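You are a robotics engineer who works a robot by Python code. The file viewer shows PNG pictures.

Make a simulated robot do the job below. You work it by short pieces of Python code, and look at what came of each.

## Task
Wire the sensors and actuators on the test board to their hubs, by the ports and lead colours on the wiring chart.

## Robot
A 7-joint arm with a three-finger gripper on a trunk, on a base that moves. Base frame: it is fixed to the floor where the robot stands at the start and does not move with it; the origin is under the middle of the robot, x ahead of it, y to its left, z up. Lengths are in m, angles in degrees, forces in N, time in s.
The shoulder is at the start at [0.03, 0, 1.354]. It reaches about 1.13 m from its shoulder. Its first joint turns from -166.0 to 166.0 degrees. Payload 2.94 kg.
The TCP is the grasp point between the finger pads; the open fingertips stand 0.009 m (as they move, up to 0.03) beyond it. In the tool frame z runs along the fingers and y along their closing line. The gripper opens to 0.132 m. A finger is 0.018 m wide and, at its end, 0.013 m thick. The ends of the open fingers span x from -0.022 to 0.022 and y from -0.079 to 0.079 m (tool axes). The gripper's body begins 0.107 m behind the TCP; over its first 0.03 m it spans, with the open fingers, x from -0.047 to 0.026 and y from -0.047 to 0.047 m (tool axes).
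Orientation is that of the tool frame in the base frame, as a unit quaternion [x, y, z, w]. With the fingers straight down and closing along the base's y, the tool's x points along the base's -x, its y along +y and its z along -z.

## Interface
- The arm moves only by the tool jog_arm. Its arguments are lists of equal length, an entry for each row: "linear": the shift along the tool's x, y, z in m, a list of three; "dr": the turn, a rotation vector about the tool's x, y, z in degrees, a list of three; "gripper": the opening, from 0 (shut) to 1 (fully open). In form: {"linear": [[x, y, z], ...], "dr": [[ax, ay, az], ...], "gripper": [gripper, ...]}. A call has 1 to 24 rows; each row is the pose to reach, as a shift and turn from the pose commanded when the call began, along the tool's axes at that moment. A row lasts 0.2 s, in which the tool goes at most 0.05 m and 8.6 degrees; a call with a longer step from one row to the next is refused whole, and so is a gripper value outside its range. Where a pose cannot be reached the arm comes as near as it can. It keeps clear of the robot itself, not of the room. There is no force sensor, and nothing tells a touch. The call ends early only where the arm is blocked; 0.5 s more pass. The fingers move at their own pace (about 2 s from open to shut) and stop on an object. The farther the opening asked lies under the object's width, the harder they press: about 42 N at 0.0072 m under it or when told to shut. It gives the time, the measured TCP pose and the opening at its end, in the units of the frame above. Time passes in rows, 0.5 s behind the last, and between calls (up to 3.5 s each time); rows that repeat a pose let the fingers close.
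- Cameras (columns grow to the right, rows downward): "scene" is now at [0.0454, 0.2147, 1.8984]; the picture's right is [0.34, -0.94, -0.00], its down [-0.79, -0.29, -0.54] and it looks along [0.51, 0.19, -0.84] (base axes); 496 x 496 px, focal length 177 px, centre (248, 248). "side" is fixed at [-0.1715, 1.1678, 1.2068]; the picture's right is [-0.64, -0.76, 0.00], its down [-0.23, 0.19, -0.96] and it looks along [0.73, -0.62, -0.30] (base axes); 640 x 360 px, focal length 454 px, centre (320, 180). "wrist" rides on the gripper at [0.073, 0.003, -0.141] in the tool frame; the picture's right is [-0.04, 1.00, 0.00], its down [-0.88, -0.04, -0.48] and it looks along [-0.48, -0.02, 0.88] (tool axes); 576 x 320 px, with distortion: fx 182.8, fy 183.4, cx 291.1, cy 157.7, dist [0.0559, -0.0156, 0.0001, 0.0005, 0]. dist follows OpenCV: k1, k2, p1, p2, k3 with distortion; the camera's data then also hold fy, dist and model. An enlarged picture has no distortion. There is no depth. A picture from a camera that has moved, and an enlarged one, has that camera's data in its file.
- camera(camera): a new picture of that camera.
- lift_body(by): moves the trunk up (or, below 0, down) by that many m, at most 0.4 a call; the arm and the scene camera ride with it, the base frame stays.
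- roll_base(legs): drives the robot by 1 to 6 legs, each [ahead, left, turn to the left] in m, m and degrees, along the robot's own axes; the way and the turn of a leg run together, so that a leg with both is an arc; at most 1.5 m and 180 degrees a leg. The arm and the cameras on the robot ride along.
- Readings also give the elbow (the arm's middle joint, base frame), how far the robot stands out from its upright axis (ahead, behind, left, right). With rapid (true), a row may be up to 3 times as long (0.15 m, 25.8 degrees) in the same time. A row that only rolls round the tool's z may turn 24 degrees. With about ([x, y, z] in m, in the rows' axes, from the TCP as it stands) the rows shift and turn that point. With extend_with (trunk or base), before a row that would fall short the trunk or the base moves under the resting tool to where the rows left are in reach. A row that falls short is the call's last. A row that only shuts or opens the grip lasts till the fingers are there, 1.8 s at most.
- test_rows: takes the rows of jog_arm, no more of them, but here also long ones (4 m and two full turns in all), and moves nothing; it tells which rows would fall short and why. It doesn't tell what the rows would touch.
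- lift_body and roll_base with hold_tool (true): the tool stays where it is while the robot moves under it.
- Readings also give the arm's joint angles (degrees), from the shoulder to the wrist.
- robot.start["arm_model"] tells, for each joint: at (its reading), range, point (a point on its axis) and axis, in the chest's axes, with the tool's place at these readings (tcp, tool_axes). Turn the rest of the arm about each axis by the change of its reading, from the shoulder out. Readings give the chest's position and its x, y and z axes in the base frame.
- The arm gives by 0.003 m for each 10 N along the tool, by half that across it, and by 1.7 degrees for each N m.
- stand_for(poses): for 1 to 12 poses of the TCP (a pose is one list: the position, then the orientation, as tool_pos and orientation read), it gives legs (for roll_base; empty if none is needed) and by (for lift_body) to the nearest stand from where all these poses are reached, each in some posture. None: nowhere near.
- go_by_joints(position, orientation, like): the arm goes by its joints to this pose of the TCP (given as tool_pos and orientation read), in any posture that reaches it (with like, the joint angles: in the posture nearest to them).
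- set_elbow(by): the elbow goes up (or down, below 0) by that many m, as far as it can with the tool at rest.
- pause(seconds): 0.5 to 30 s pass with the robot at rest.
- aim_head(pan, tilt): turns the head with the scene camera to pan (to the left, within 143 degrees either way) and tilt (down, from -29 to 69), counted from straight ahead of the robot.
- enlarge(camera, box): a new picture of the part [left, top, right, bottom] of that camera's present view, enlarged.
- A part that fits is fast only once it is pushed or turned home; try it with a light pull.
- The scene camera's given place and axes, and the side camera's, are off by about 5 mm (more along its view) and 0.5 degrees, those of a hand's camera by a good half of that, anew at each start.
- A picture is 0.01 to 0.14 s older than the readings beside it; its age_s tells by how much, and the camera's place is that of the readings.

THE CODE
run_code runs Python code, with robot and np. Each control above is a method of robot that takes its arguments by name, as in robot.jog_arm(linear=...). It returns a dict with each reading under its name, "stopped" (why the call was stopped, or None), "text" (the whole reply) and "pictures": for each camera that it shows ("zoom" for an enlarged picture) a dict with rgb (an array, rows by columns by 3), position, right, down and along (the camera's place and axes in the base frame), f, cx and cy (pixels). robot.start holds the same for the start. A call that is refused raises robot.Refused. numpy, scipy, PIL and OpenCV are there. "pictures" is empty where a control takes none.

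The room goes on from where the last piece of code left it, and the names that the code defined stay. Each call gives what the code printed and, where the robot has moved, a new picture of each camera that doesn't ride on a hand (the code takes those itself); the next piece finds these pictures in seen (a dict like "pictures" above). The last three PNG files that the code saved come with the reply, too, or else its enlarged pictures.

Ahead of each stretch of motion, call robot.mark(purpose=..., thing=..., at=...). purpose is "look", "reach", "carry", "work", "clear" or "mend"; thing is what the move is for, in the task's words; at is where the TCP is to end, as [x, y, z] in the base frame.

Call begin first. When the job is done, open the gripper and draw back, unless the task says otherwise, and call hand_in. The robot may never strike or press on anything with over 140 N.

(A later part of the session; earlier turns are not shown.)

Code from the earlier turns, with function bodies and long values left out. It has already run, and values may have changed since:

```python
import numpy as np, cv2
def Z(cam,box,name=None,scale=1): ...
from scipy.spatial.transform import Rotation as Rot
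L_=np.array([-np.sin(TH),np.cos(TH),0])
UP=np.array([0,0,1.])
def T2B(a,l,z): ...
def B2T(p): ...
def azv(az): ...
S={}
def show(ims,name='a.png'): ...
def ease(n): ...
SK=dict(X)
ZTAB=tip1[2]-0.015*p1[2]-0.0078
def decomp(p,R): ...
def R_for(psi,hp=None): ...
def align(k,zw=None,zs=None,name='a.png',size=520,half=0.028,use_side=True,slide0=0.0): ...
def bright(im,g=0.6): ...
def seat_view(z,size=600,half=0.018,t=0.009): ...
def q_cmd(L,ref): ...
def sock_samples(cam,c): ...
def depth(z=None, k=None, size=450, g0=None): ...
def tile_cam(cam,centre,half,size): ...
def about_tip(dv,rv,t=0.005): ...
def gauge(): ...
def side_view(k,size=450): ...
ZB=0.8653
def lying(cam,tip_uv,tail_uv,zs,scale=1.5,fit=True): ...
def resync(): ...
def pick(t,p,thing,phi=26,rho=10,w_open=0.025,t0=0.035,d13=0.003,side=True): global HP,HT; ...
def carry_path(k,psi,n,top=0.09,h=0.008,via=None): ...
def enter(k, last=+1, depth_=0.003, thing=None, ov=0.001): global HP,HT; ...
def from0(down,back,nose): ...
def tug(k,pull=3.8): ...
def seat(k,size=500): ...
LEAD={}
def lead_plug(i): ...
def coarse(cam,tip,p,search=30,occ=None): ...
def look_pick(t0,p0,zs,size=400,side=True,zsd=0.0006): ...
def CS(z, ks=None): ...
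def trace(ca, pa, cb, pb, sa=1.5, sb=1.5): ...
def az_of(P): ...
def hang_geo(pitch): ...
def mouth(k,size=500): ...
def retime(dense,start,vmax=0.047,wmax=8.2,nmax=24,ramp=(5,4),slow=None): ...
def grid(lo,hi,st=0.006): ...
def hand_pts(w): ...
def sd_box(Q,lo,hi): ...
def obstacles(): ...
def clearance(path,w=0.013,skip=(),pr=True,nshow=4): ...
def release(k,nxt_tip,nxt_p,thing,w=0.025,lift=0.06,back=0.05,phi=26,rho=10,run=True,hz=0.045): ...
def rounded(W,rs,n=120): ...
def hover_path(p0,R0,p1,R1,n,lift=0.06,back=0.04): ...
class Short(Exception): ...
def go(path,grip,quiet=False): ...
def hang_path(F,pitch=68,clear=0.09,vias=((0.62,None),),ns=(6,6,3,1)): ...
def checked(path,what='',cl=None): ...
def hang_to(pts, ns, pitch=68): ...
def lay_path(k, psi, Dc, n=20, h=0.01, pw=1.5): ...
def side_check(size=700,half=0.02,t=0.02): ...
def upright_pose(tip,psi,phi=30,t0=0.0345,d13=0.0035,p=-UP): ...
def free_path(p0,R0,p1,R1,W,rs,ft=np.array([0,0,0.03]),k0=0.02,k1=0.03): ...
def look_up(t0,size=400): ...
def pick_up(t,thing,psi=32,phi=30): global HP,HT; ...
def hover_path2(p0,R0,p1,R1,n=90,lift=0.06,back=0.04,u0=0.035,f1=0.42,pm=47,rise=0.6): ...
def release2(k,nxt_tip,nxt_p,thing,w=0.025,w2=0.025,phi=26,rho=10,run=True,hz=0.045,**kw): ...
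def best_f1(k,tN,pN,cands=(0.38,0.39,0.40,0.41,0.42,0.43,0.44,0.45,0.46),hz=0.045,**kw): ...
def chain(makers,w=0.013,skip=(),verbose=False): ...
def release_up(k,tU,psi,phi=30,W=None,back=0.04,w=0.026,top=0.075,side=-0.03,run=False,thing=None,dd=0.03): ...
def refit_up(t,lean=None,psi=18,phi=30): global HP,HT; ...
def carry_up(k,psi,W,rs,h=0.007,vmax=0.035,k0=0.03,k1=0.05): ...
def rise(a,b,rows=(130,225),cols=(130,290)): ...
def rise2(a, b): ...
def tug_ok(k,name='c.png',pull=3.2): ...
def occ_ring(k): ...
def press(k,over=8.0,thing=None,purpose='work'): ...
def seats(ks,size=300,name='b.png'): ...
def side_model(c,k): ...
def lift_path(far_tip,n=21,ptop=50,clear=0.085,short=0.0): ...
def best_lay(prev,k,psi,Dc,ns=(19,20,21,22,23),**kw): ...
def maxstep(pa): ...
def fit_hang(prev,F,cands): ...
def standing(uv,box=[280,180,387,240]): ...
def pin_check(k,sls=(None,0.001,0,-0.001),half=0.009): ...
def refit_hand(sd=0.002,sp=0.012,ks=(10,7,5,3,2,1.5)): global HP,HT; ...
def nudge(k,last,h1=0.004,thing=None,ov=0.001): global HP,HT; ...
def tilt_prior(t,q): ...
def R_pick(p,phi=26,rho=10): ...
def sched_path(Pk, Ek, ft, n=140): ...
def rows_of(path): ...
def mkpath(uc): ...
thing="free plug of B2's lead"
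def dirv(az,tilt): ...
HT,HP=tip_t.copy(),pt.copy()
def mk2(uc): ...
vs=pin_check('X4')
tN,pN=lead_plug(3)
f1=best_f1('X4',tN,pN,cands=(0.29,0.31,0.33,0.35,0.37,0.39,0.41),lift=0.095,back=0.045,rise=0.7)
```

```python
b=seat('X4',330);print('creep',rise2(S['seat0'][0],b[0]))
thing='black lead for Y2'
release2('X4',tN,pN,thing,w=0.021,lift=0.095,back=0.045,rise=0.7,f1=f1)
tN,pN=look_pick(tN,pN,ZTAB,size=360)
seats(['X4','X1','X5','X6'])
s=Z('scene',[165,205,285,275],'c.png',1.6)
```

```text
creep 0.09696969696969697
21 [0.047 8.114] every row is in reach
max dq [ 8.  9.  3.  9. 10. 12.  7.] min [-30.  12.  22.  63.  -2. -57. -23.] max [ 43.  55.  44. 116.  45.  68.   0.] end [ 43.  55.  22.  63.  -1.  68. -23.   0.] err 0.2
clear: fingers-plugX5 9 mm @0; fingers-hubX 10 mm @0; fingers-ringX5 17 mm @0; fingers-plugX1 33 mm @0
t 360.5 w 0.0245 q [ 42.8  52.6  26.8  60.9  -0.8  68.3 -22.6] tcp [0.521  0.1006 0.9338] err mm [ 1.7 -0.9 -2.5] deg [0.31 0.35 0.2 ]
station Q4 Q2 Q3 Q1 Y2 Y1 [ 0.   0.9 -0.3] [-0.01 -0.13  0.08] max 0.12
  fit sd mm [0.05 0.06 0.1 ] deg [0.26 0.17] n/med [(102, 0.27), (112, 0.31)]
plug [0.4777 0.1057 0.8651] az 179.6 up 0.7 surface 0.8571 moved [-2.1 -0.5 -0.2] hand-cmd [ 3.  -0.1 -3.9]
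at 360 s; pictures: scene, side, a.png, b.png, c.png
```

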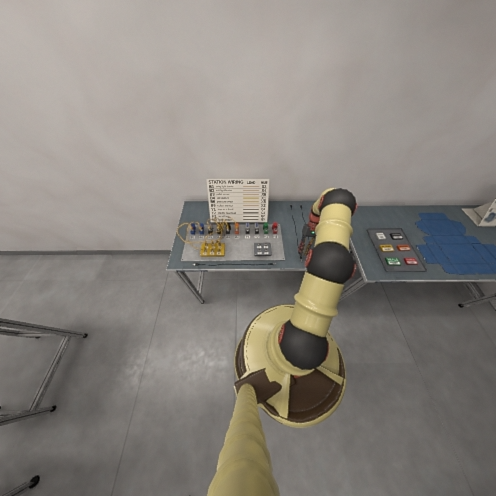

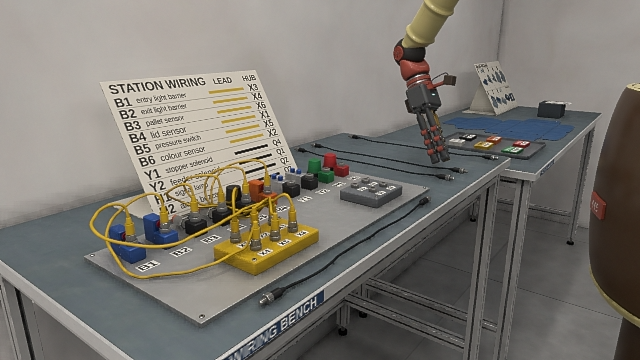

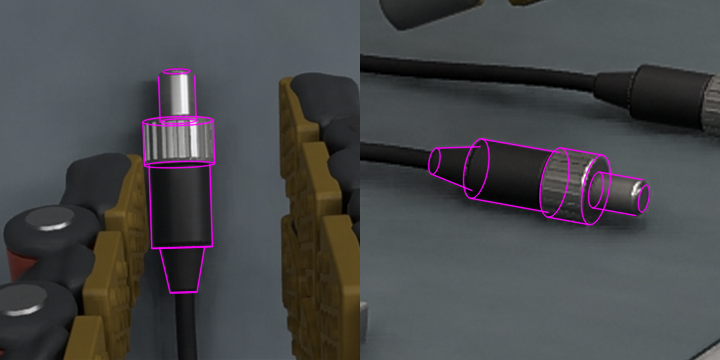

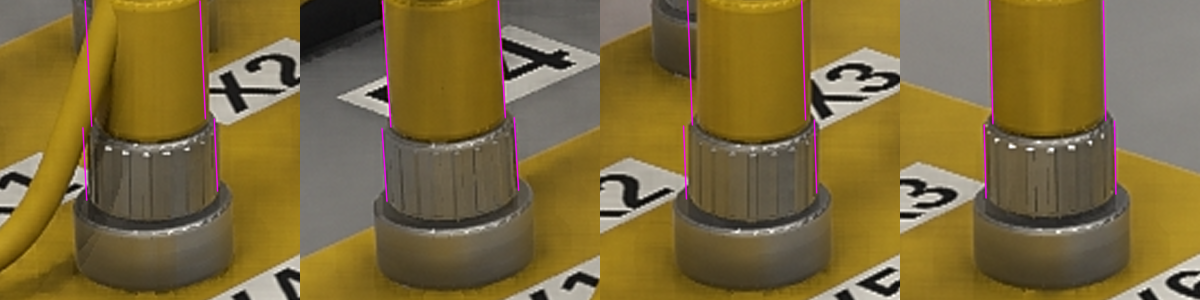

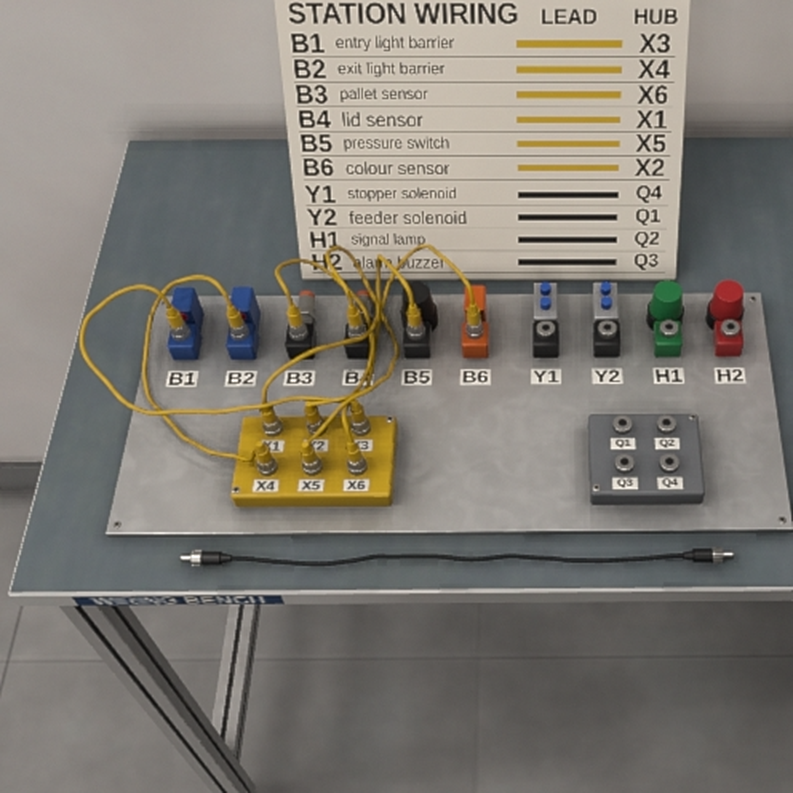

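```python
pick(tN,pN,thing,d13=0.0035)
show([refit_hand(ks=(4,3,2,1.5))],'b.png')
print(B2T(LEAD[3][1]))
F=T2B(0.528,0.48,ZB)
lift=lift_path(LEAD[3][1],22,ptop=50,clear=0.085)
hang=fit_hang(lift,F,[((a_,l_),ns) for a_ in (0.62,0.65) for l_ in (0.15,0.17) for ns in ((8,7,2,1),(7,7,3,1),(8,8,2,1))])
lay=best_lay([lift,hang],'Y2',30,[(0.62,0.478),(0.73,0.478)],h=0.010)
P=chain([lambda:lift,lambda:hang,lambda:lay])
for p,R in hang: print(B2T(p+R@HT).round(3),end=' ')
```

```text
t 363.2 w 0.0127 q [ 43.2  55.8  27.6  59.5  -0.4  65.  -22.9] tcp [0.5165 0.1001 0.8933] err mm [-1.1 -0.8  2.5] deg [ 0.45 -0.12  0.  ]
station Q4 Q2 Q3 Q1 [-0.7 -0.1  0.2] [-0.04 -0.1   0.01] max 0.19
moved [ 0.2 -0.5  0.5] in hand [23.2 -0.1 40.7] [ 0.904 -0.003  0.428] plan [24.   0.  41.2] [0.899 0.    0.438]
in hand [23.1 -0.2 41. ] [ 0.905 -0.002  0.426]
[1.00908616 0.10307792 0.86626296]
[(np.float64(0.0417), (0.65, 0.15), (8, 8, 2, 1)), (np.float64(0.0422), (0.65, 0.17), (8, 8, 2, 1)), (np.float64(0.0428), (0.65, 0.17), (8, 7, 2, 1)), (np.float64(0.0452), (0.65, 0.15), (8, 7, 2, 1))]
[(np.float64(5.7), 19), (np.float64(3.7), 22), (np.float64(3.3), 23), (np.float64(2.3), 20), (np.float64(0.8), 21)]
-- 22 [0.043 8.441]
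max dq [1. 6. 3. 6. 0. 7. 3.] min [ 33.  24.   6.  45.  -1.  23. -22.] max [43. 58. 23. 77. -0. 67.  0.] end [33. 45.  6. 45. -0. 43.  0.  0.] err 0.0
   min|J6| 23.0
clear: fingers-table 9 mm @0; fingers-board 83 mm @0; body-table 110 mm @0; body-board 146 mm @0
-- 24 [0.042 4.116]
max dq [4. 6. 2. 6. 0. 2. 0.] min [  4. -15.   7.  47.  -0.  33.   0.] max [ 34.  44.  25. 112.  -0.  47.   0.] end [  4. -13.  25. 112.  -0.  33.   0.   0.] err 0.0
   min|J6| 33.5
clear: fingers-chart 1000 mm @0; body-chart 1000 mm @0; camera-chart 1000 mm @0; wrist-chart 1000 mm @0
-- 19 [0.038 5.971]
max dq [ 3.  6.  2.  3.  7. 12.  3.] min [  4. -13.  25.  84. -40. -56.  -1.] max [ 28.  46.  40. 114.   1.  33.   8.] end [ 28.  46.  39.  84. -40. -56.   8.   0.] err 0.2
   min|J6| 5.7
clear: fingers-ringY2 16 mm @18; fingers-devY2 23 mm @18; fingers-blkY2 24 mm @18; fingers-devH1 29 mm @18
[0.912 0.117 1.336] [0.898 0.119 1.337] [0.876 0.123 1.338] [0.848 0.127 1.34 ] [0.812 0.132 1.342] [0.769 0.139 1.344] [0.726 0.145 1.347] [0.683 0.151 1.349] [0.645 0.163 1.351] [0.611 0.179 1.353] [0.582 0.2   1.353] [0.557 0.227 1.353] [0.538 0.258 1.353] [0.523 0.294 1.351] [0.508 0.33  1.35 ] [0.493 0.366 1.349] [0.48  0.396 1.342] [0.47  0.421 1.329] [0.462 0.439 1.314] [0.457 0.451 1.3  ] [0.455 0.457 1.286] [0.455 0.457 1.272] [0.455 0.457 1.264] [0.455 0.457 1.262]
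at 363 s; pictures: scene, side, a.png, b.png
```

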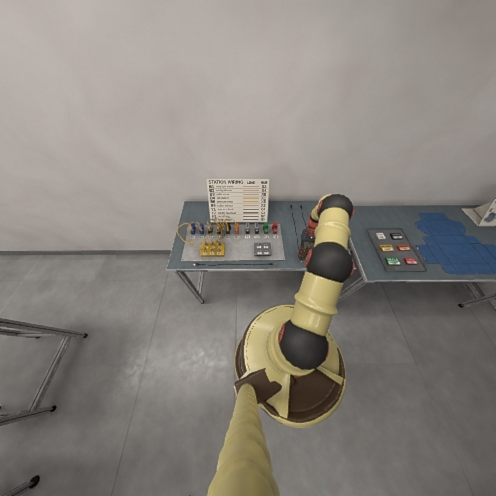

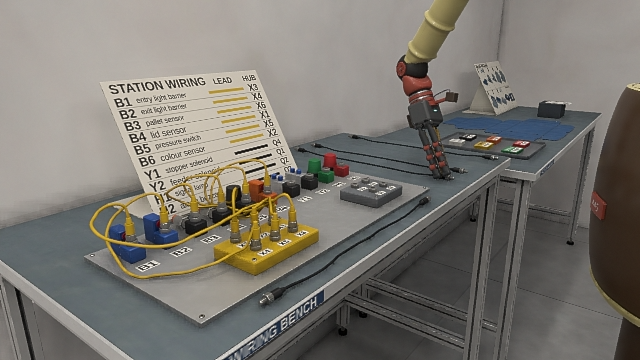

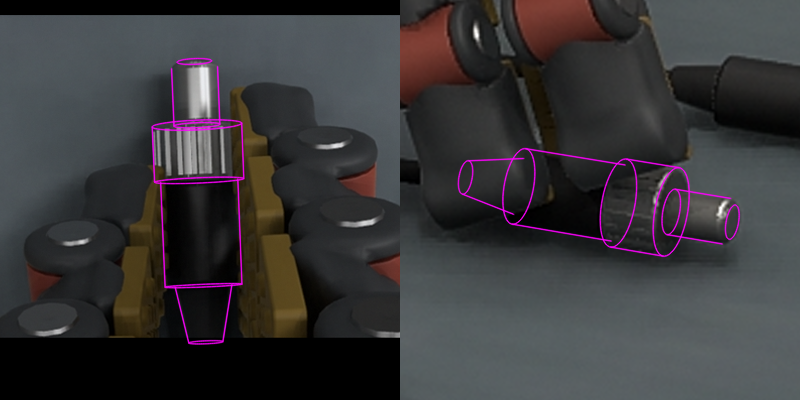

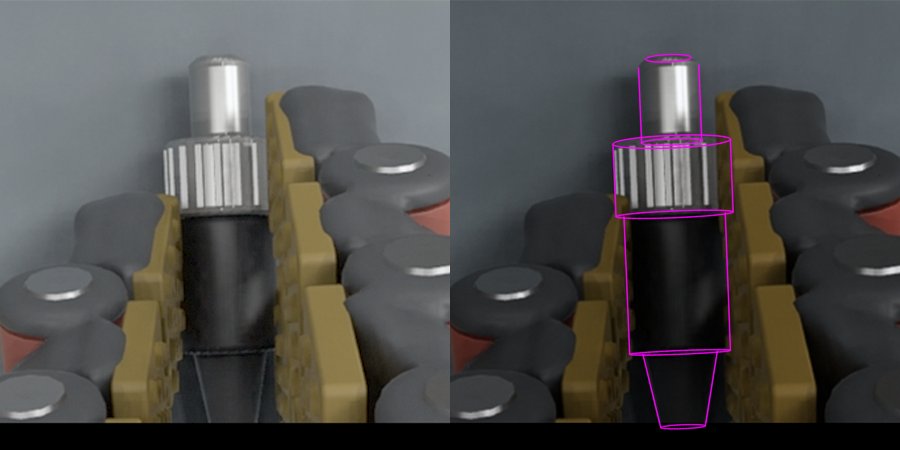

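```python
best=[]
for psi in (10,15,20,25,30,35):
    Rh=R_for(psi);p1=SK['Y2']-0.011*UP-Rh@HT;print(psi,end=' ');best.append((clearance([(p1,Rh)],0.022,skip=('ringY2','blkY2','devY2'),nshow=3),psi))
psi=22
lay=best_lay([lift,hang],'Y2',psi,[(0.62,0.478),(0.73,0.478)],h=0.010)
assert min(b[0] for b in best if b[1] in(20,25))>0.005
checked(lift,'lift')
robot.mark(purpose='carry',thing=thing,at=lay[-1][0].tolist())
go(lift,0);go(hang,0);go(lay,0)
align('Y2',size=500,half=0.026,slide0=-0.003)
a=Z('side',[240,130,420,243],'b.png',1.6)
```

```text
10 clear: camera-ringQ4 12 mm @0; camera-ringQ3 14 mm @0; camera-hubQ 16 mm @0
15 clear: camera-ringQ4 9 mm @0; camera-hubQ 16 mm @0; camera-ringQ3 18 mm @0
20 clear: camera-ringQ4 9 mm @0; camera-hubQ 15 mm @0; fingers-devH1 25 mm @0
25 clear: camera-ringQ4 10 mm @0; camera-hubQ 16 mm @0; fingers-devH1 22 mm @0
30 clear: camera-ringQ4 15 mm @0; camera-hubQ 16 mm @0; fingers-devH1 19 mm @0
35 clear: fingers-devH1 16 mm @0; camera-hubQ 18 mm @0; fingers-ringH1 21 mm @0
[(np.float64(4.8), 20), (np.float64(4.4), 23), (np.float64(3.9), 19), (np.float64(1.7), 22), (np.float64(1.3), 21)]
lift 22 [0.043 8.441] every row is in reach
t 368.1 w 0.0127 q [34.  41.3 11.6 43.3  0.7 43.4 -0.5] tcp [0.9103 0.1142 1.3846] err mm [-0.7 -3.9  3.1] deg [ 0.31 -0.07 -0.13]
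t 373.9 w 0.0127 q [  4.9 -17.9  31.6 108.9   0.3  35.   -0.5] tcp [0.4583 0.4569 1.3114] err mm [-2.4 -1.8  3. ] deg [ 0.11  0.   -0.18]
t 379.6 w 0.0127 q [ 25.   32.9  61.7  71.2 -28.5 -52.5   7.3] tcp [0.6941 0.3725 0.9508] err mm [ 0.5 -3.8  2. ] deg [-0.18 -0.2  -0.15]
in hand [23.1 -0.5 41.2] [ 0.906 -0.013  0.424] shift [-0.1 -0.4  0.2] sock ok 0.92
side: slide -2.1 mm dz -0.2 score 3.98 (median 1.68), n 53
tip - socket (a,l,z) mm [ 0.31 -2.42 10.04] lean deg [ 0.3 -0.9] hand - cmd [-0.2 -2.   0. ]
at 380 s; pictures: scene, side, a.png, b.png
```

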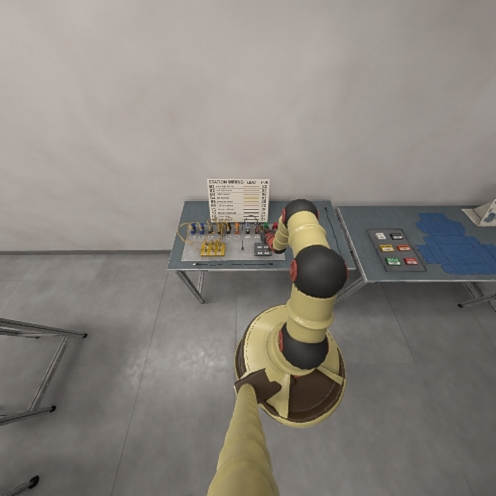

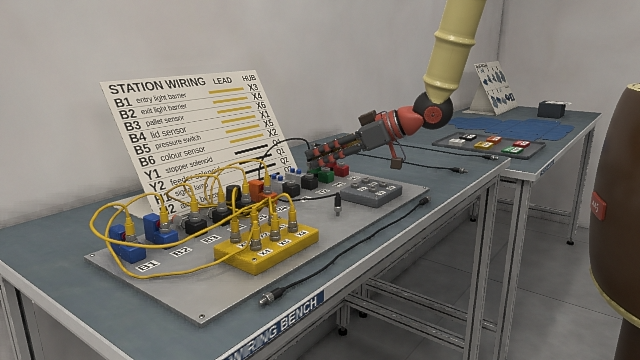

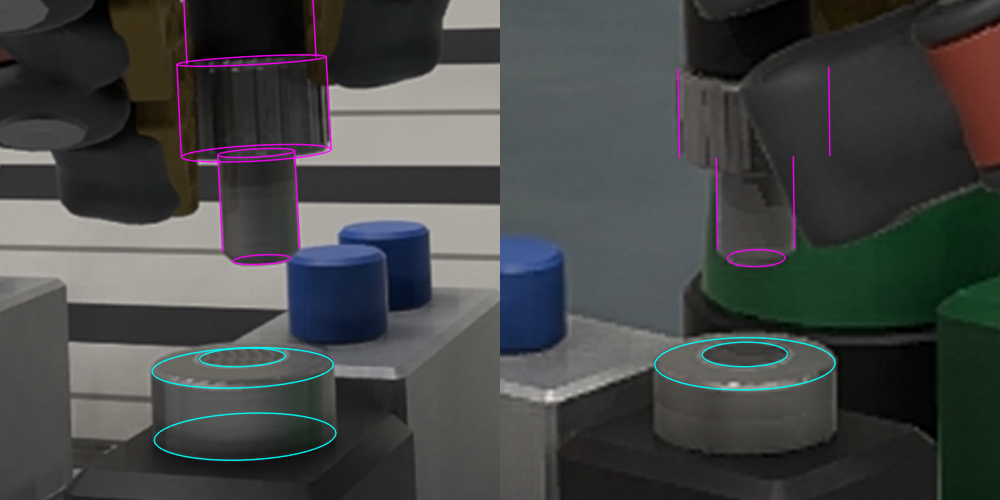

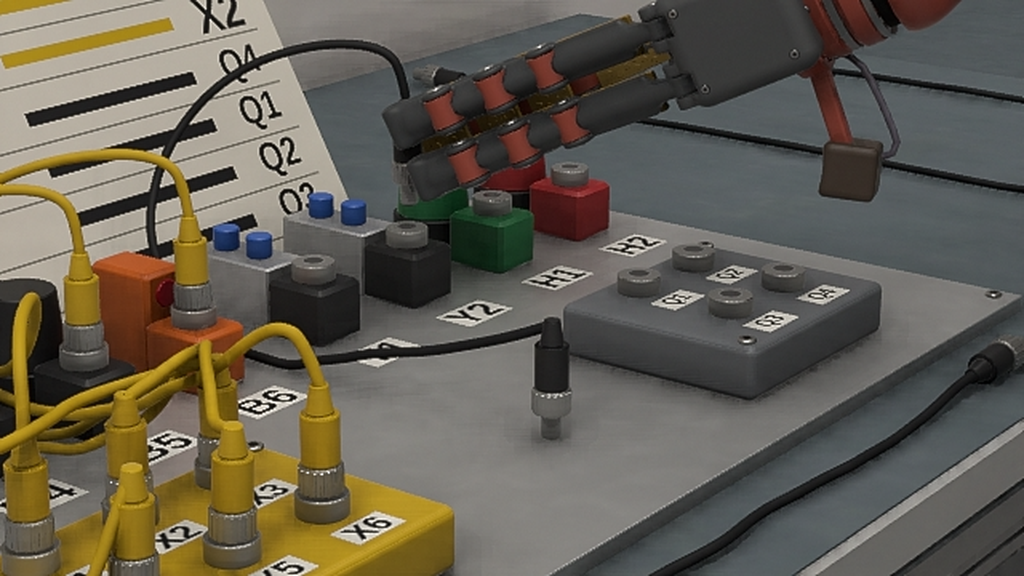

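```python
enter('Y2',last=-1,thing="black lead's plug into Y2",ov=0.0007)
show(mouth('Y2'),'a.png')
```

```text
aim fwd -0.5 left 2.4 (asked 1.7)
t 381.1 w 0.0127 q [ 25.1  34.8  61.7  70.  -28.9 -53.5   8.1] tcp [0.6929 0.3749 0.9383] err mm [-0.4 -2.5  2.5] deg [ 0.14 -0.44 -0.08]
  gauge: rock 4.9 mrad, nose-up 0.43 deg, lag fwd -0.3 left -2.5 up 2.5
at 381 s; pictures: scene, side, a.png
```

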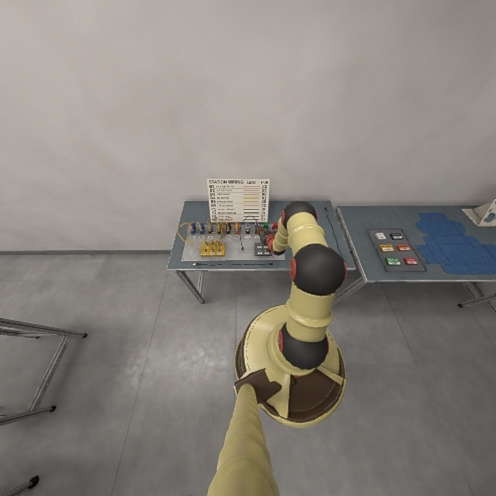

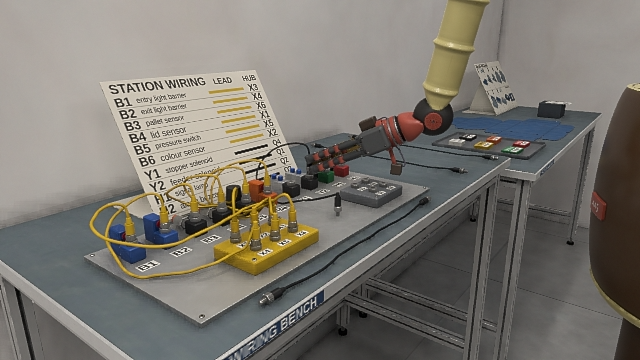

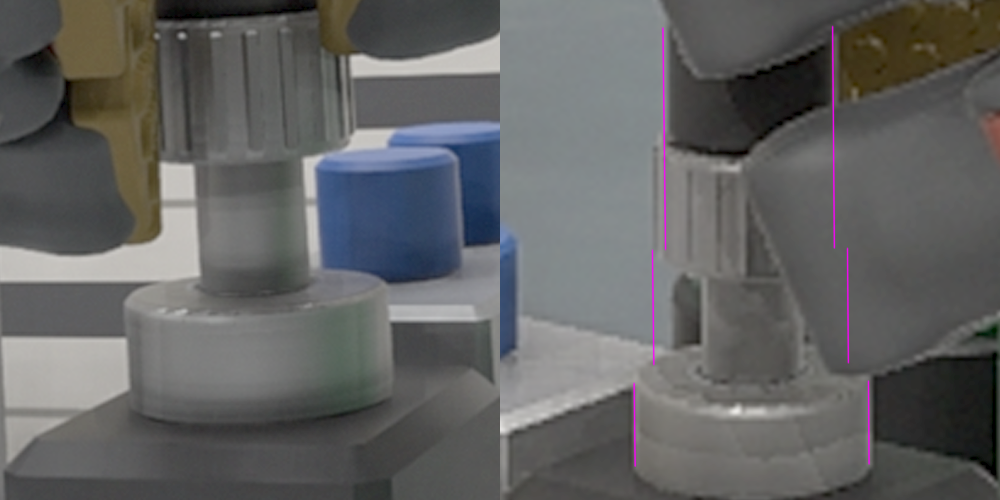

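```python
press('Y2',over=9,thing="black lead's plug into Y2")
show(seat('Y2'),'a.png')
```

```text
t 383.2 w 0.0127 q [ 25.   36.3  61.6  69.  -28.5 -53.4   8. ] tcp [0.6924 0.3738 0.9299] err mm [ 1.8 -4.  10.6] deg [ 0.39 -1.2  -0.23]
  gauge: rock 3.6 mrad, nose-up 1.18 deg, lag fwd 2.0 left -3.9 up 10.6
at 383 s; pictures: scene, side, a.png
```

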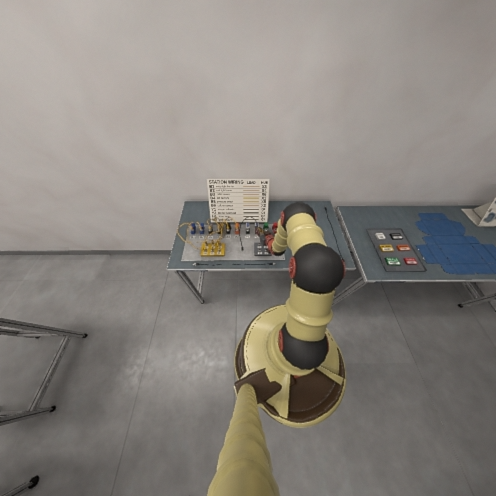

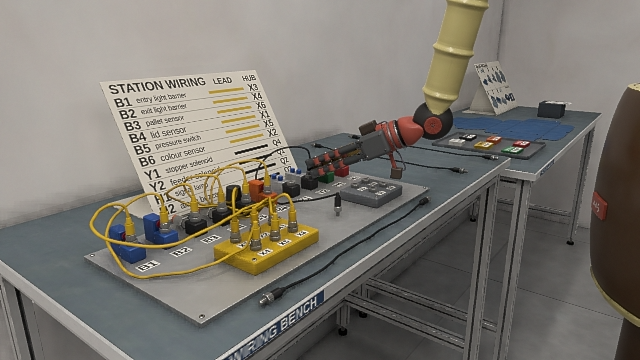

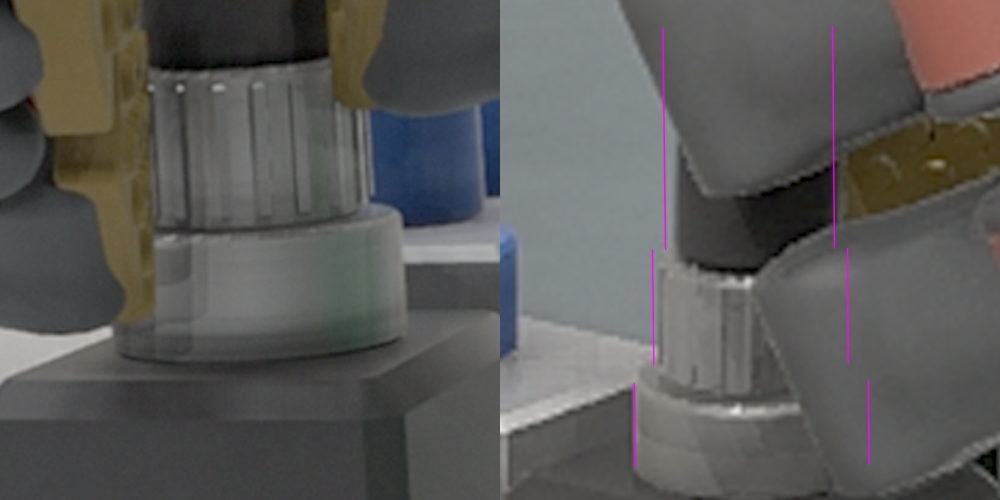

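```python
print(tug_ok('Y2',pull=3.0))
tU=standing((337,215.5),box=[285,170,392,230])
path,o=release_up('Y2',tU,15,side=-0.04,top=0.08)
for (p,R),q in zip(path,o): print(B2T(p+R@np.array([0,0,0.03])).round(3),np.round(decomp(p,R),0),q.round(0))
```

```text
t 384.2 w 0.0127 q [ 25.2  35.6  61.6  69.6 -29.1 -53.2   7.9] tcp [0.693  0.3742 0.9301] err mm [-0.7 -3.1 -0.5] deg [-0.4   0.56  0.16]
  gauge: rock 6.2 mrad, nose-up -0.54 deg, lag fwd -0.5 left -3.2 up -0.5
rose: reading 0.2 mm, picture 0.0 mm
True
standing [0.5669 0.4848 0.8653] [ 0.003 -0.002 -1.   ]
12 [0.037 1.936] every row is in reach
max dq [6. 3. 2. 5. 6. 2. 2.] min [  4.  29.  40.  85. -28. -73.  -1.] max [ 26.  48.  52. 110.   3. -58.   5.] end [  4.  38.  51. 102.   3. -71.   1.   0.] err 0.0
clear: camera-ringQ4 12 mm @0; fingers-devY2 15 mm @0; camera-hubQ 17 mm @0; fingers-board 22 mm @11
to standing plug mm [ 97.  98. 101.  94.  72.  57.  52.  61.  48.  30.  19.  15.]
[0.718 0.388 0.915] [ 27. -23. -10.] [ 25.  48.  40.  85. -27. -58.   5.   0.]
[0.718 0.388 0.915] [ 27. -23. -10.] [ 25.  48.  40.  85. -27. -58.   5.   0.]
[0.716 0.387 0.917] [ 28. -23. -10.] [ 25.  47.  40.  85. -27. -58.   5.   0.]
[0.708 0.383 0.922] [ 28. -23. -11.] [ 25.  46.  41.  87. -27. -59.   4.   0.]
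[0.691 0.378 0.932] [ 28. -24. -11.] [ 26.  43.  42.  89. -28. -60.   4.   0.]
[0.663 0.379 0.942] [ 28. -23. -11.] [ 26.  40.  44.  94. -27. -62.   2.   0.]
[0.629 0.39  0.947] [ 28. -21. -10.] [ 24.  37.  46.  98. -23. -65.   0.   0.]
[0.594 0.402 0.953] [ 28. -16.  -8.] [ 21.  34.  48. 103. -18. -67.  -1.   0.]
[0.56  0.414 0.958] [ 29. -12.  -6.] [ 18.  31.  50. 107. -12. -69.  -1.   0.]
[0.528 0.431 0.957] [29. -6. -3.] [ 12.  29.  52. 110.  -6. -72.  -1.   0.]
[0.52  0.457 0.935] [30.  0.  0.] [  6.  32.  52. 108.   0. -73.   0.   0.]
[0.528 0.473 0.916] [30.  3.  2.] [  4.  36.  52. 105.   3. -72.   1.   0.]
[0.538 0.477 0.909] [30.  3.  2.] [  4.  37.  51. 103.   3. -71.   1.   0.]
[0.542 0.478 0.906] [30.  3.  2.] [  4.  38.  51. 102.   3. -71.   1.   0.]
at 384 s; pictures: scene, side, c.png, b.png
```

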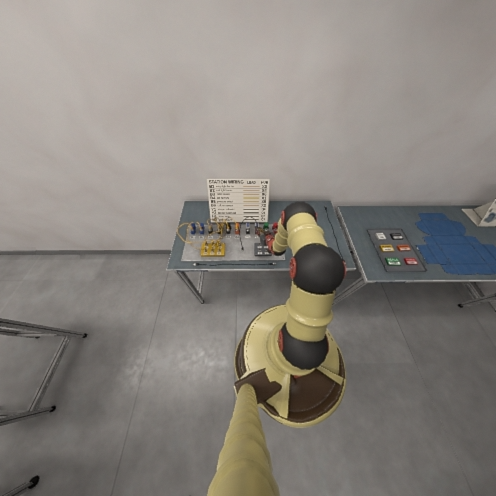

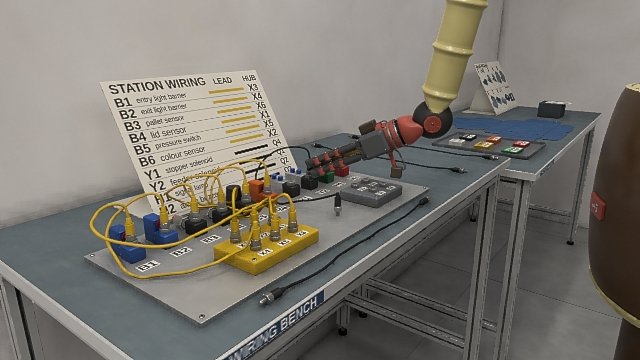

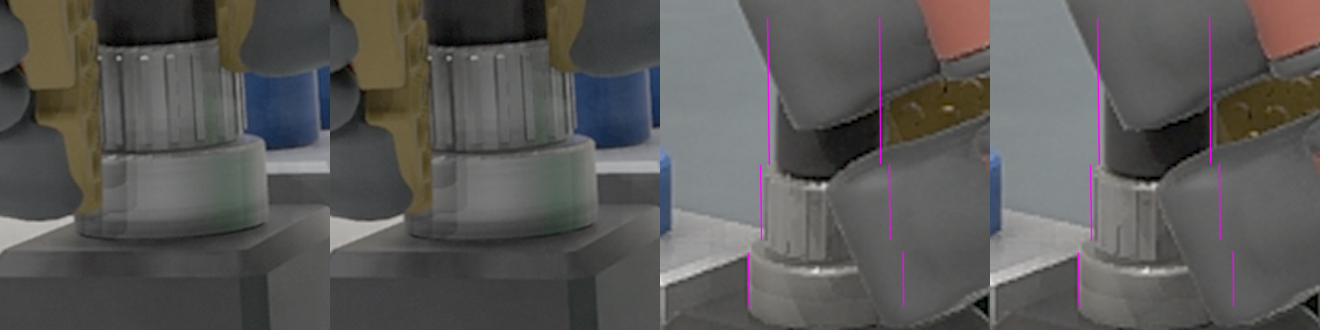

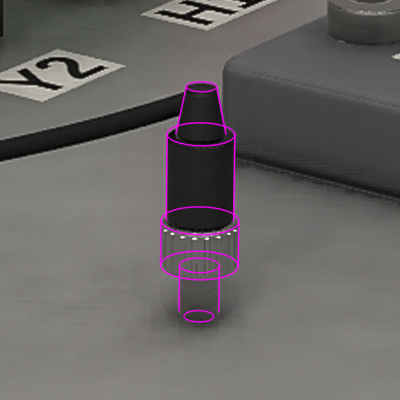

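```python
thing="free plug of Y2's lead"
b=seat('Y2',330);print('creep',rise2(S['seat0'][0],b[0]))
release_up('Y2',tU,15,side=-0.035,top=0.075,run=True,thing=thing)
tU,pU=look_up(tU)
seats(['Y2'])
```

```text
creep 0.0
12 [0.037 1.942] every row is in reach
max dq [6. 3. 2. 4. 6. 2. 2.] min [  4.  30.  40.  85. -28. -73.  -1.] max [ 26.  48.  52. 109.   3. -58.   5.] end [  4.  38.  51. 102.   3. -71.   1.   0.] err 0.0
clear: camera-ringQ4 12 mm @0; fingers-devY2 15 mm @0; camera-hubQ 17 mm @0; fingers-board 22 mm @11
to standing plug mm [ 97.  98. 100.  94.  71.  55.  47.  56.  48.  30.  19.  15.]
t 388.8 w 0.0263 q [  4.   21.4  74.1  87.2   3.2 -63.2   0.1] tcp [0.5169 0.4686 0.925 ] err mm [ 0.4 -2.8  3.5] deg [-0.1  -0.22 -0.11]
plug [0.567  0.4846 0.8653] [ 0.003 -0.008 -1.   ] depth by size [ 1.   0.2 -0.1] hand-cmd [ 1.4 -3.9  0.8]
at 389 s; pictures: scene, side, a.png, b.png
```

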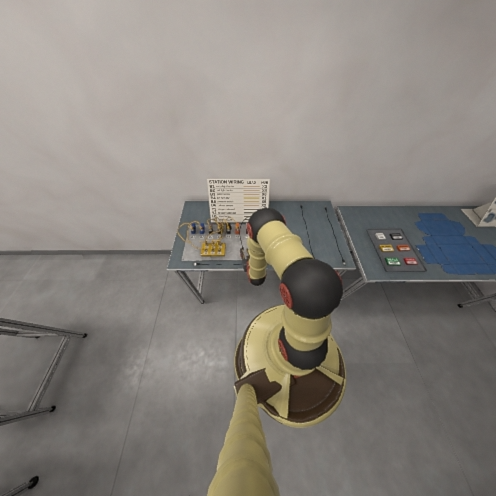

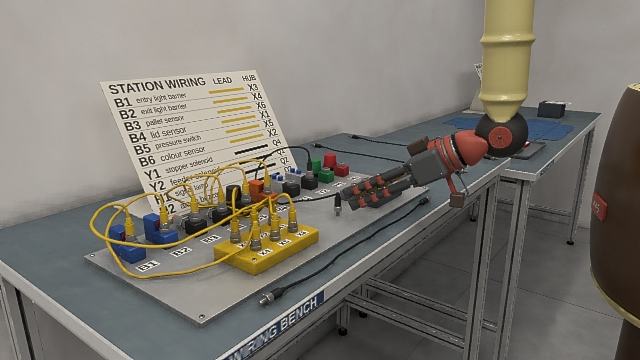

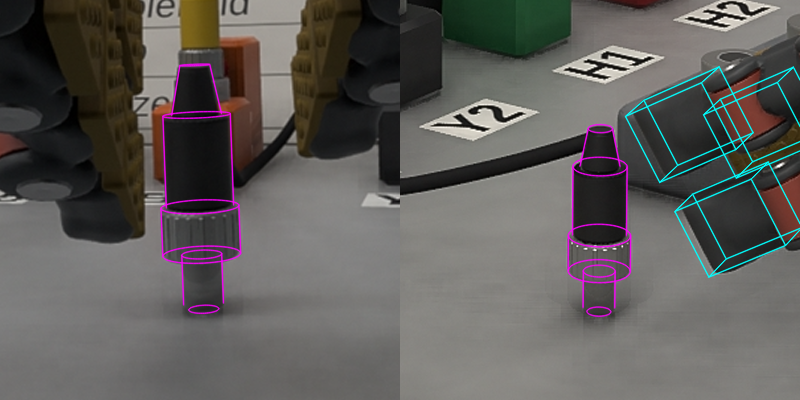

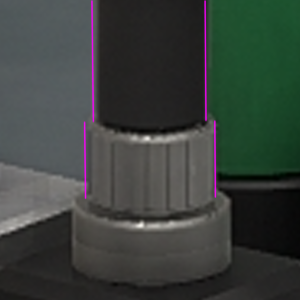

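```python
pick_up(tU+0.001*azv(15),thing,psi=15,phi=30)
refit_up(tU,psi=15)
for psi in (10,20,30):
    Rh=R_for(psi);print(psi,end=' ');clearance([(SK['Q1']-0.011*UP-Rh@HT,Rh)],0.022,skip=('ringQ1',),nshow=3)
W=[T2B(0.57,0.478,0.935),SK['Q1']+0.04*UP+0.005*L_,SK['Q1']+0.018*UP]
pa=carry_up('Q1',22,W,[(0.04,0.04),(0.04,0.016),0.008],vmax=0.024,k0=0.02,k1=0.03)
P=chain([lambda:pa],verbose=True)
```

```text
t 391.3 w 0.0132 q [  3.5  25.4  72.5  82.7   3.8 -60.5   0. ] tcp [0.5418 0.4797 0.9081] err mm [-0.8  1.7  1.6] deg [-0.18  0.3  -0.22]
in hand [21.8 -0.6 43.4] [ 0.885 -0.012  0.466] plan [22.6  0.  43.3] [0.866 0.    0.5  ]
side [-1.3 -0.2 -0. ] [-0.009 -0.021 -1.   ] [-0.04  -0.024 -0.999]
in hand [21.  -0.6 45.3] [ 0.863 -0.009  0.505] phi 30.3 world [ 0.002 -0.011 -1.   ]
10 clear: fingers-hubQ 4 mm @0; fingers-ringQ3 6 mm @0; fingers-ringQ2 12 mm @0
20 clear: fingers-hubQ 4 mm @0; fingers-ringQ3 6 mm @0; fingers-ringQ2 12 mm @0
30 clear: fingers-hubQ 4 mm @0; fingers-ringQ3 5 mm @0; fingers-ringQ2 13 mm @0
-- 13 [0.021 1.484]
max dq [4. 3. 0. 2. 6. 1. 0.] min [  4.  30.  47.  98. -26. -68.  -1.] max [ 27.  41.  49. 105.   3. -61.   0.] end [ 27.  36.  47. 100. -26. -62.  -1.   0.] err 0.0
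   min|J6| 60.9
clear: fingers-board 10 mm @0; fingers-ringQ1 16 mm @12; fingers-table 18 mm @0; fingers-ringQ3 22 mm @12
[0.571 0.485 0.868] [30.  2.  1.] [  4.  41.  49.  98.   3. -68.   0.   0.]
[0.57  0.484 0.876] [30.  2.  1.] [  4.  40.  49.  99.   2. -67.   0.   0.]
[0.57  0.482 0.891] [30.  2.  1.] [  5.  37.  49. 101.   2. -67.   0.   0.]
[0.571 0.479 0.911] [30.  0.  0.] [  6.  34.  49. 103.   1. -66.   0.   0.]
[0.574 0.467 0.928] [30. -3. -2.] [  9.  32.  48. 105.  -3. -64.  -0.   0.]
[0.579 0.449 0.935] [30. -8. -4.] [ 13.  30.  48. 105.  -9. -63.  -0.   0.]
[0.584 0.429 0.937] [ 31. -13.  -7.] [ 17.  30.  48. 105. -15. -63.  -0.   0.]
[0.59  0.409 0.937] [ 32. -18. -10.] [ 21.  31.  47. 104. -20. -62.  -0.   0.]
[0.596 0.389 0.935] [ 33. -21. -12.] [ 25.  31.  47. 103. -24. -61.   0.   0.]
[0.599 0.377 0.925] [ 33. -23. -14.] [ 26.  33.  47. 102. -26. -61.  -0.   0.]
[0.599 0.375 0.913] [ 33. -23. -14.] [ 27.  35.  47. 101. -26. -62.  -1.   0.]
[0.599 0.375 0.907] [ 33. -23. -14.] [ 27.  36.  47. 100. -26. -62.  -1.   0.]
[0.599 0.375 0.905] [ 33. -23. -14.] [ 27.  36.  47. 100. -26. -62.  -1.   0.]
at 391 s; pictures: scene, side, a.png
```

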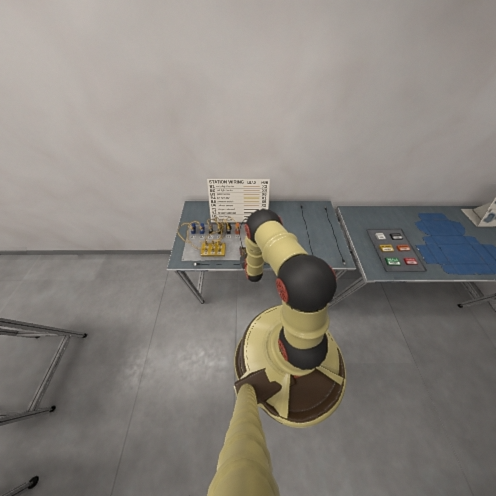

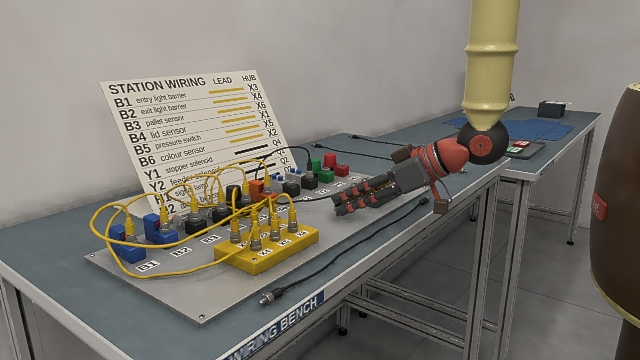

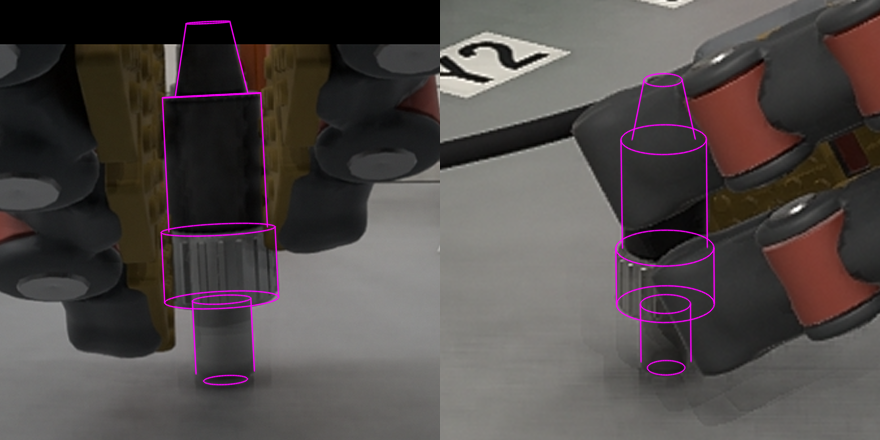

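```python
checked(pa)
robot.mark(purpose='carry',thing=thing+' to Q1',at=pa[-1][0].tolist());go(pa,0)
align('Q1',size=500,half=0.026,slide0=-0.003)
```

```text
13 [0.021 1.484] every row is in reach
t 394.8 w 0.0132 q [ 26.2  21.2  69.1  86.3 -26.9 -56.7   2.6] tcp [0.5691 0.3675 0.9471] err mm [-3.1  2.6  0.7] deg [ 0.08  0.36 -0.22]
in hand [21.1 -0.4 45.1] [ 0.863 -0.019  0.504] shift [ 0.2  0.2 -0.2] sock ok 0.91
side: slide -3.9 mm dz -0.2 score 5.41 (median 2.80), n 68
tip - socket (a,l,z) mm [-5.72  2.71  6.63] lean deg [-0.2 -0.5] hand - cmd [-5.2  2.7 -0.2]
at 395 s; pictures: scene, side, a.png
```

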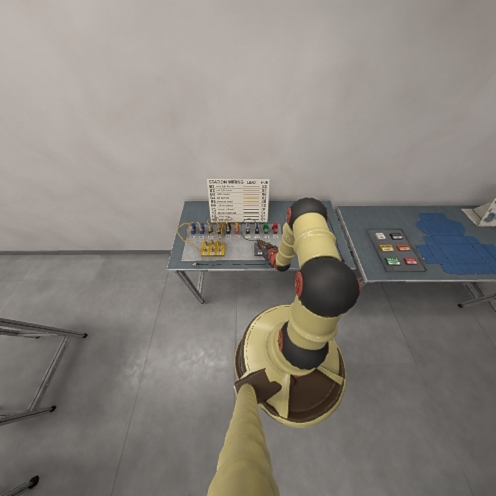

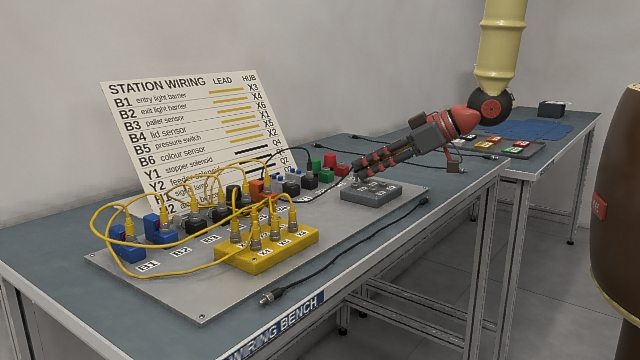

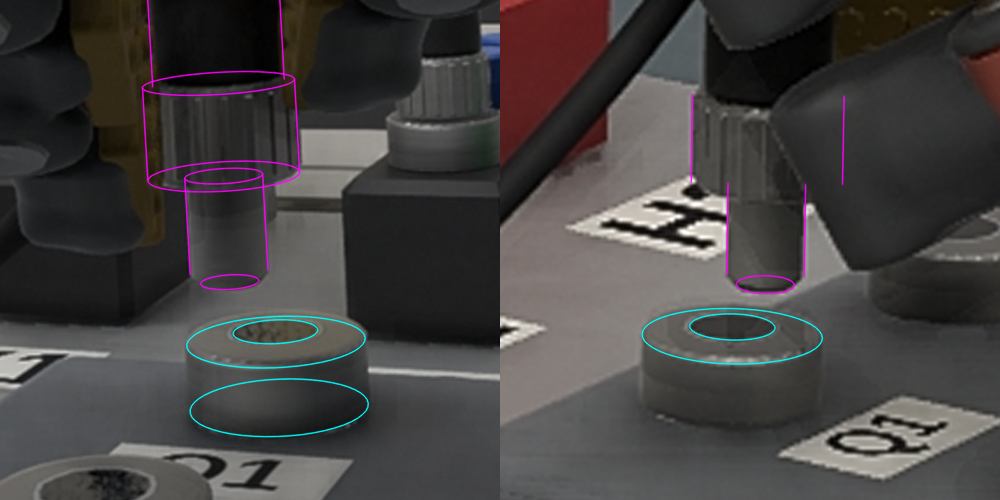

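```python
enter('Q1',last=-1,thing="black lead's plug into Q1")
show(mouth('Q1'),'a.png')
```

```text
aim fwd 5.8 left -2.2 (asked -1.8)
t 396.2 w 0.0132 q [ 26.7  22.9  68.8  84.6 -27.5 -56.6   2.8] tcp [0.5766 0.3646 0.9384] err mm [-1.2  1.9  1.7] deg [ 0.15  0.21 -0.12]
  gauge: rock 3.9 mrad, nose-up -0.22 deg, lag fwd -1.4 left 1.8 up 1.7
at 396 s; pictures: scene, side, a.png
```

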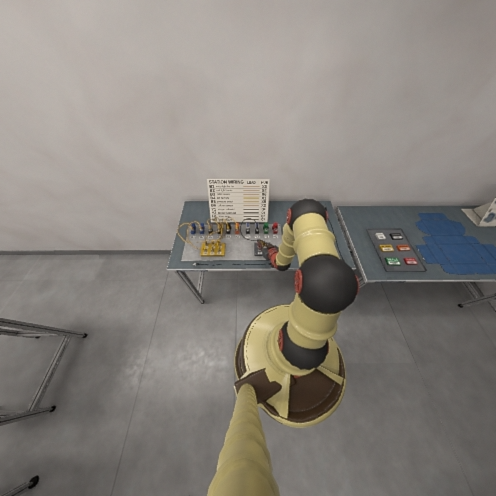

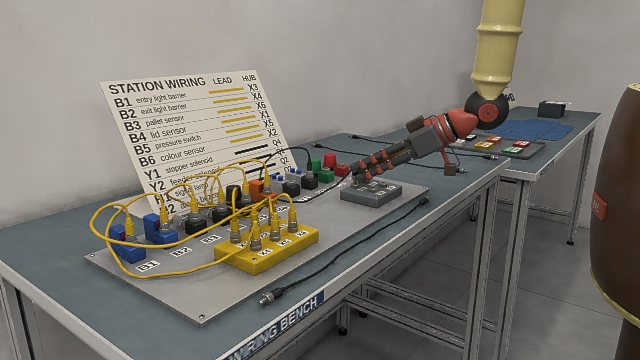

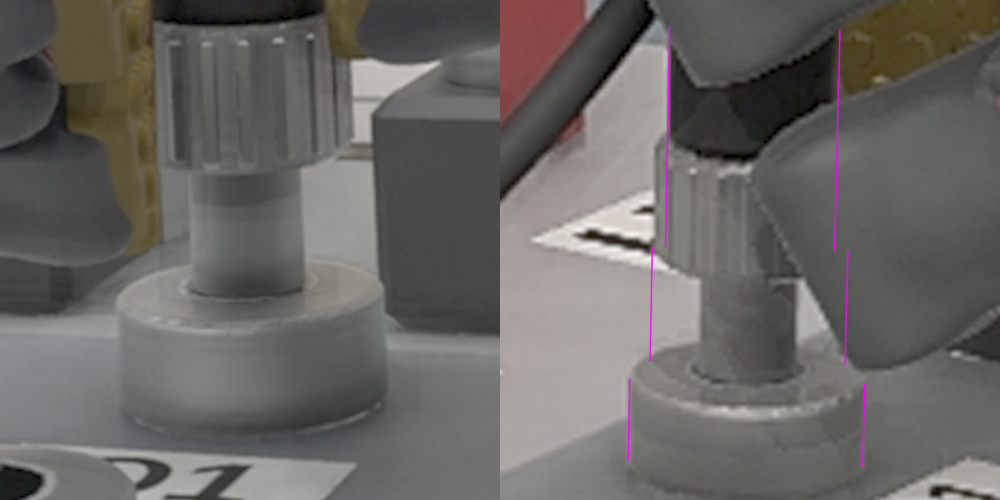

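```python
press('Q1',over=8,thing="black lead's plug into Q1")
show(seat('Q1'),'a.png')
```

```text
t 398.2 w 0.0132 q [ 26.7  24.8  69.1  83.  -27.5 -57.2   2.3] tcp [0.5759 0.3646 0.9291] err mm [0.4 1.5 7.9] deg [ 0.22 -1.02  0.06]
  gauge: rock 2.3 mrad, nose-up 1.00 deg, lag fwd 0.3 left 1.5 up 7.9
at 398 s; pictures: scene, side, a.png
```

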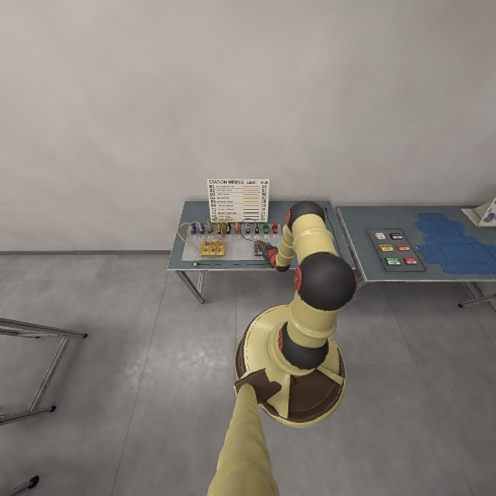

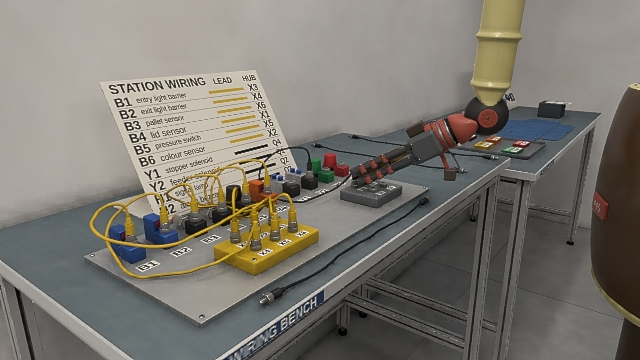

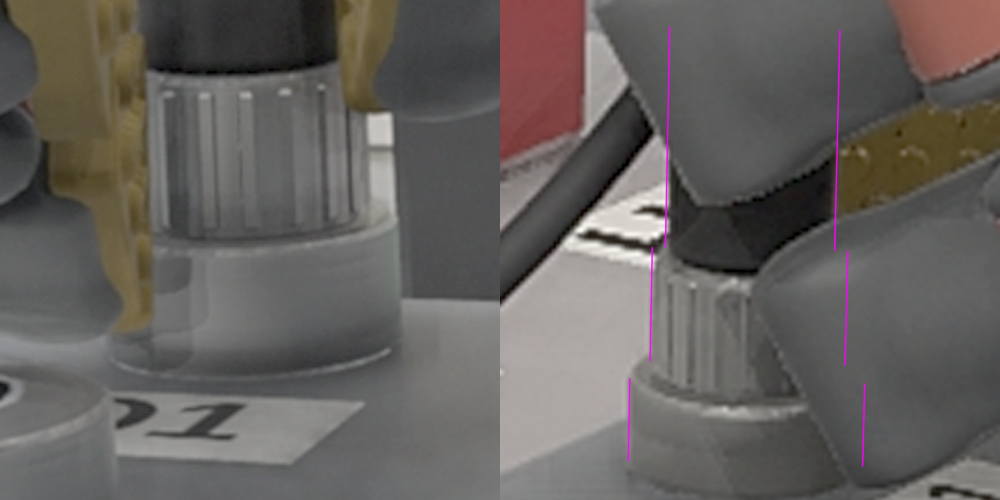

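```python
print(tug_ok('Q1',pull=2.9))
tN,pN=lead_plug(5)
f1=best_f1('Q1',tN,pN,cands=(0.17,0.19,0.21,0.23,0.25,0.27,0.29),lift=0.07,back=0.035,pm=44)
path,o=release2('Q1',tN,pN,thing,w=0.022,lift=0.07,back=0.035,pm=44,f1=f1,run=False)
for (p,R),q in zip(path,o): print(B2T(p+R@np.array([0,0,0.03])).round(3),np.round(decomp(p,R),0),q.round(0))
```

```text
t 399.2 w 0.0132 q [ 26.5  24.   69.1  83.7 -27.1 -56.7   2.1] tcp [0.5766 0.3634 0.93  ] err mm [-1.6  0.9 -1.4] deg [-0.32  0.8  -0.01]
  gauge: rock 4.8 mrad, nose-up -0.77 deg, lag fwd -1.7 left 0.7 up -1.4
rose: reading 0.9 mm, picture 0.1 mm
True
lead 5 [0.4729 0.0242 0.8652] [-1.    -0.005  0.01 ]
[(-9.200000000000001, 0.29, 19, np.float64(6.1)), (np.float64(-9.250837158481186), 0.27, 19, np.float64(5.9)), (np.float64(-9.703009820588132), 0.25, 19, np.float64(5.5))]
19 [0.031 7.841] every row is in reach
max dq [ 3.  9.  3.  8.  8. 13.  4.] min [ 24.  15.  20.  59. -26. -65. -27.] max [ 49.  59.  49. 115.   0.  71.   1.] end [ 49.  59.  20.  59.  -4.  71. -27.   0.] err 0.0
clear: fingers-hubQ 6 mm @0; fingers-ringQ3 9 mm @0; fingers-ringQ2 12 mm @0; fingers-ringQ4 28 mm @1
[0.602 0.372 0.914] [ 33. -23. -14.] [ 27.  38.  47.  98. -26. -63.  -1.   0.]
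[0.602 0.372 0.914] [ 33. -23. -14.] [ 27.  38.  47.  98. -26. -63.  -1.   0.]
[0.599 0.371 0.916] [ 33. -23. -14.] [ 27.  38.  47.  98. -26. -63.  -1.   0.]
[0.591 0.368 0.921] [ 33. -23. -14.] [ 27.  37.  48. 100. -26. -64.  -2.   0.]
[0.576 0.362 0.931] [ 33. -23. -14.] [ 28.  35.  49. 102. -25. -65.  -2.   0.]
[0.56  0.355 0.952] [ 35. -19. -11.] [ 27.  29.  49. 107. -22. -62.  -1.   0.]
[0.548 0.342 0.97 ] [ 38. -13.  -8.] [ 25.  24.  48. 111. -15. -56.   1.   0.]
[0.54  0.318 0.979] [41. -6. -4.] [ 24.  20.  47. 114.  -8. -50.   1.   0.]
[0.533 0.285 0.981] [44. -0. -0.] [ 24.  18.  46. 115.  -0. -45.  -0.   0.]
[0.53  0.257 0.98 ] [51. -0. -0.] [ 27.  16.  44. 114.   0. -32.  -0.   0.]
[0.526 0.228 0.979] [59. -0. -1.] [ 30.  15.  42. 111.   0. -19.  -1.   0.]
[0.522 0.2   0.977] [66. -0. -4.] [ 33.  16.  40. 107.   0.  -6.  -4.   0.]
[0.518 0.171 0.976] [74. -0. -8.] [ 36.  18.  37. 102.  -0.   6.  -8.   0.]
[0.515 0.143 0.975] [ 82.   0. -13.] [ 39.  22.  35.  96.  -1.  18. -12.   0.]
[0.511 0.116 0.973] [ 89.   1. -17.] [ 41.  26.  33.  90.  -2.  30. -16.   0.]
[0.507 0.088 0.969] [ 97.   2. -22.] [ 44.  32.  30.  83.  -3.  41. -19.   0.]
[0.504 0.062 0.96 ] [104.   3. -25.] [ 46.  39.  27.  76.  -4.  52. -23.   0.]
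[0.501 0.038 0.946] [111.   4. -28.] [ 48.  48.  24.  67.  -4.  62. -26.   0.]
[0.499 0.027 0.929] [117.   4. -28.] [ 49.  55.  21.  61.  -4.  70. -27.   0.]
[0.499 0.024 0.915] [118.   4. -28.] [ 49.  58.  20.  59.  -4.  71. -27.   0.]
[0.499 0.024 0.91 ] [118.   4. -28.] [ 49.  59.  20.  59.  -4.  71. -27.   0.]
at 399 s; pictures: scene, side, c.png
```

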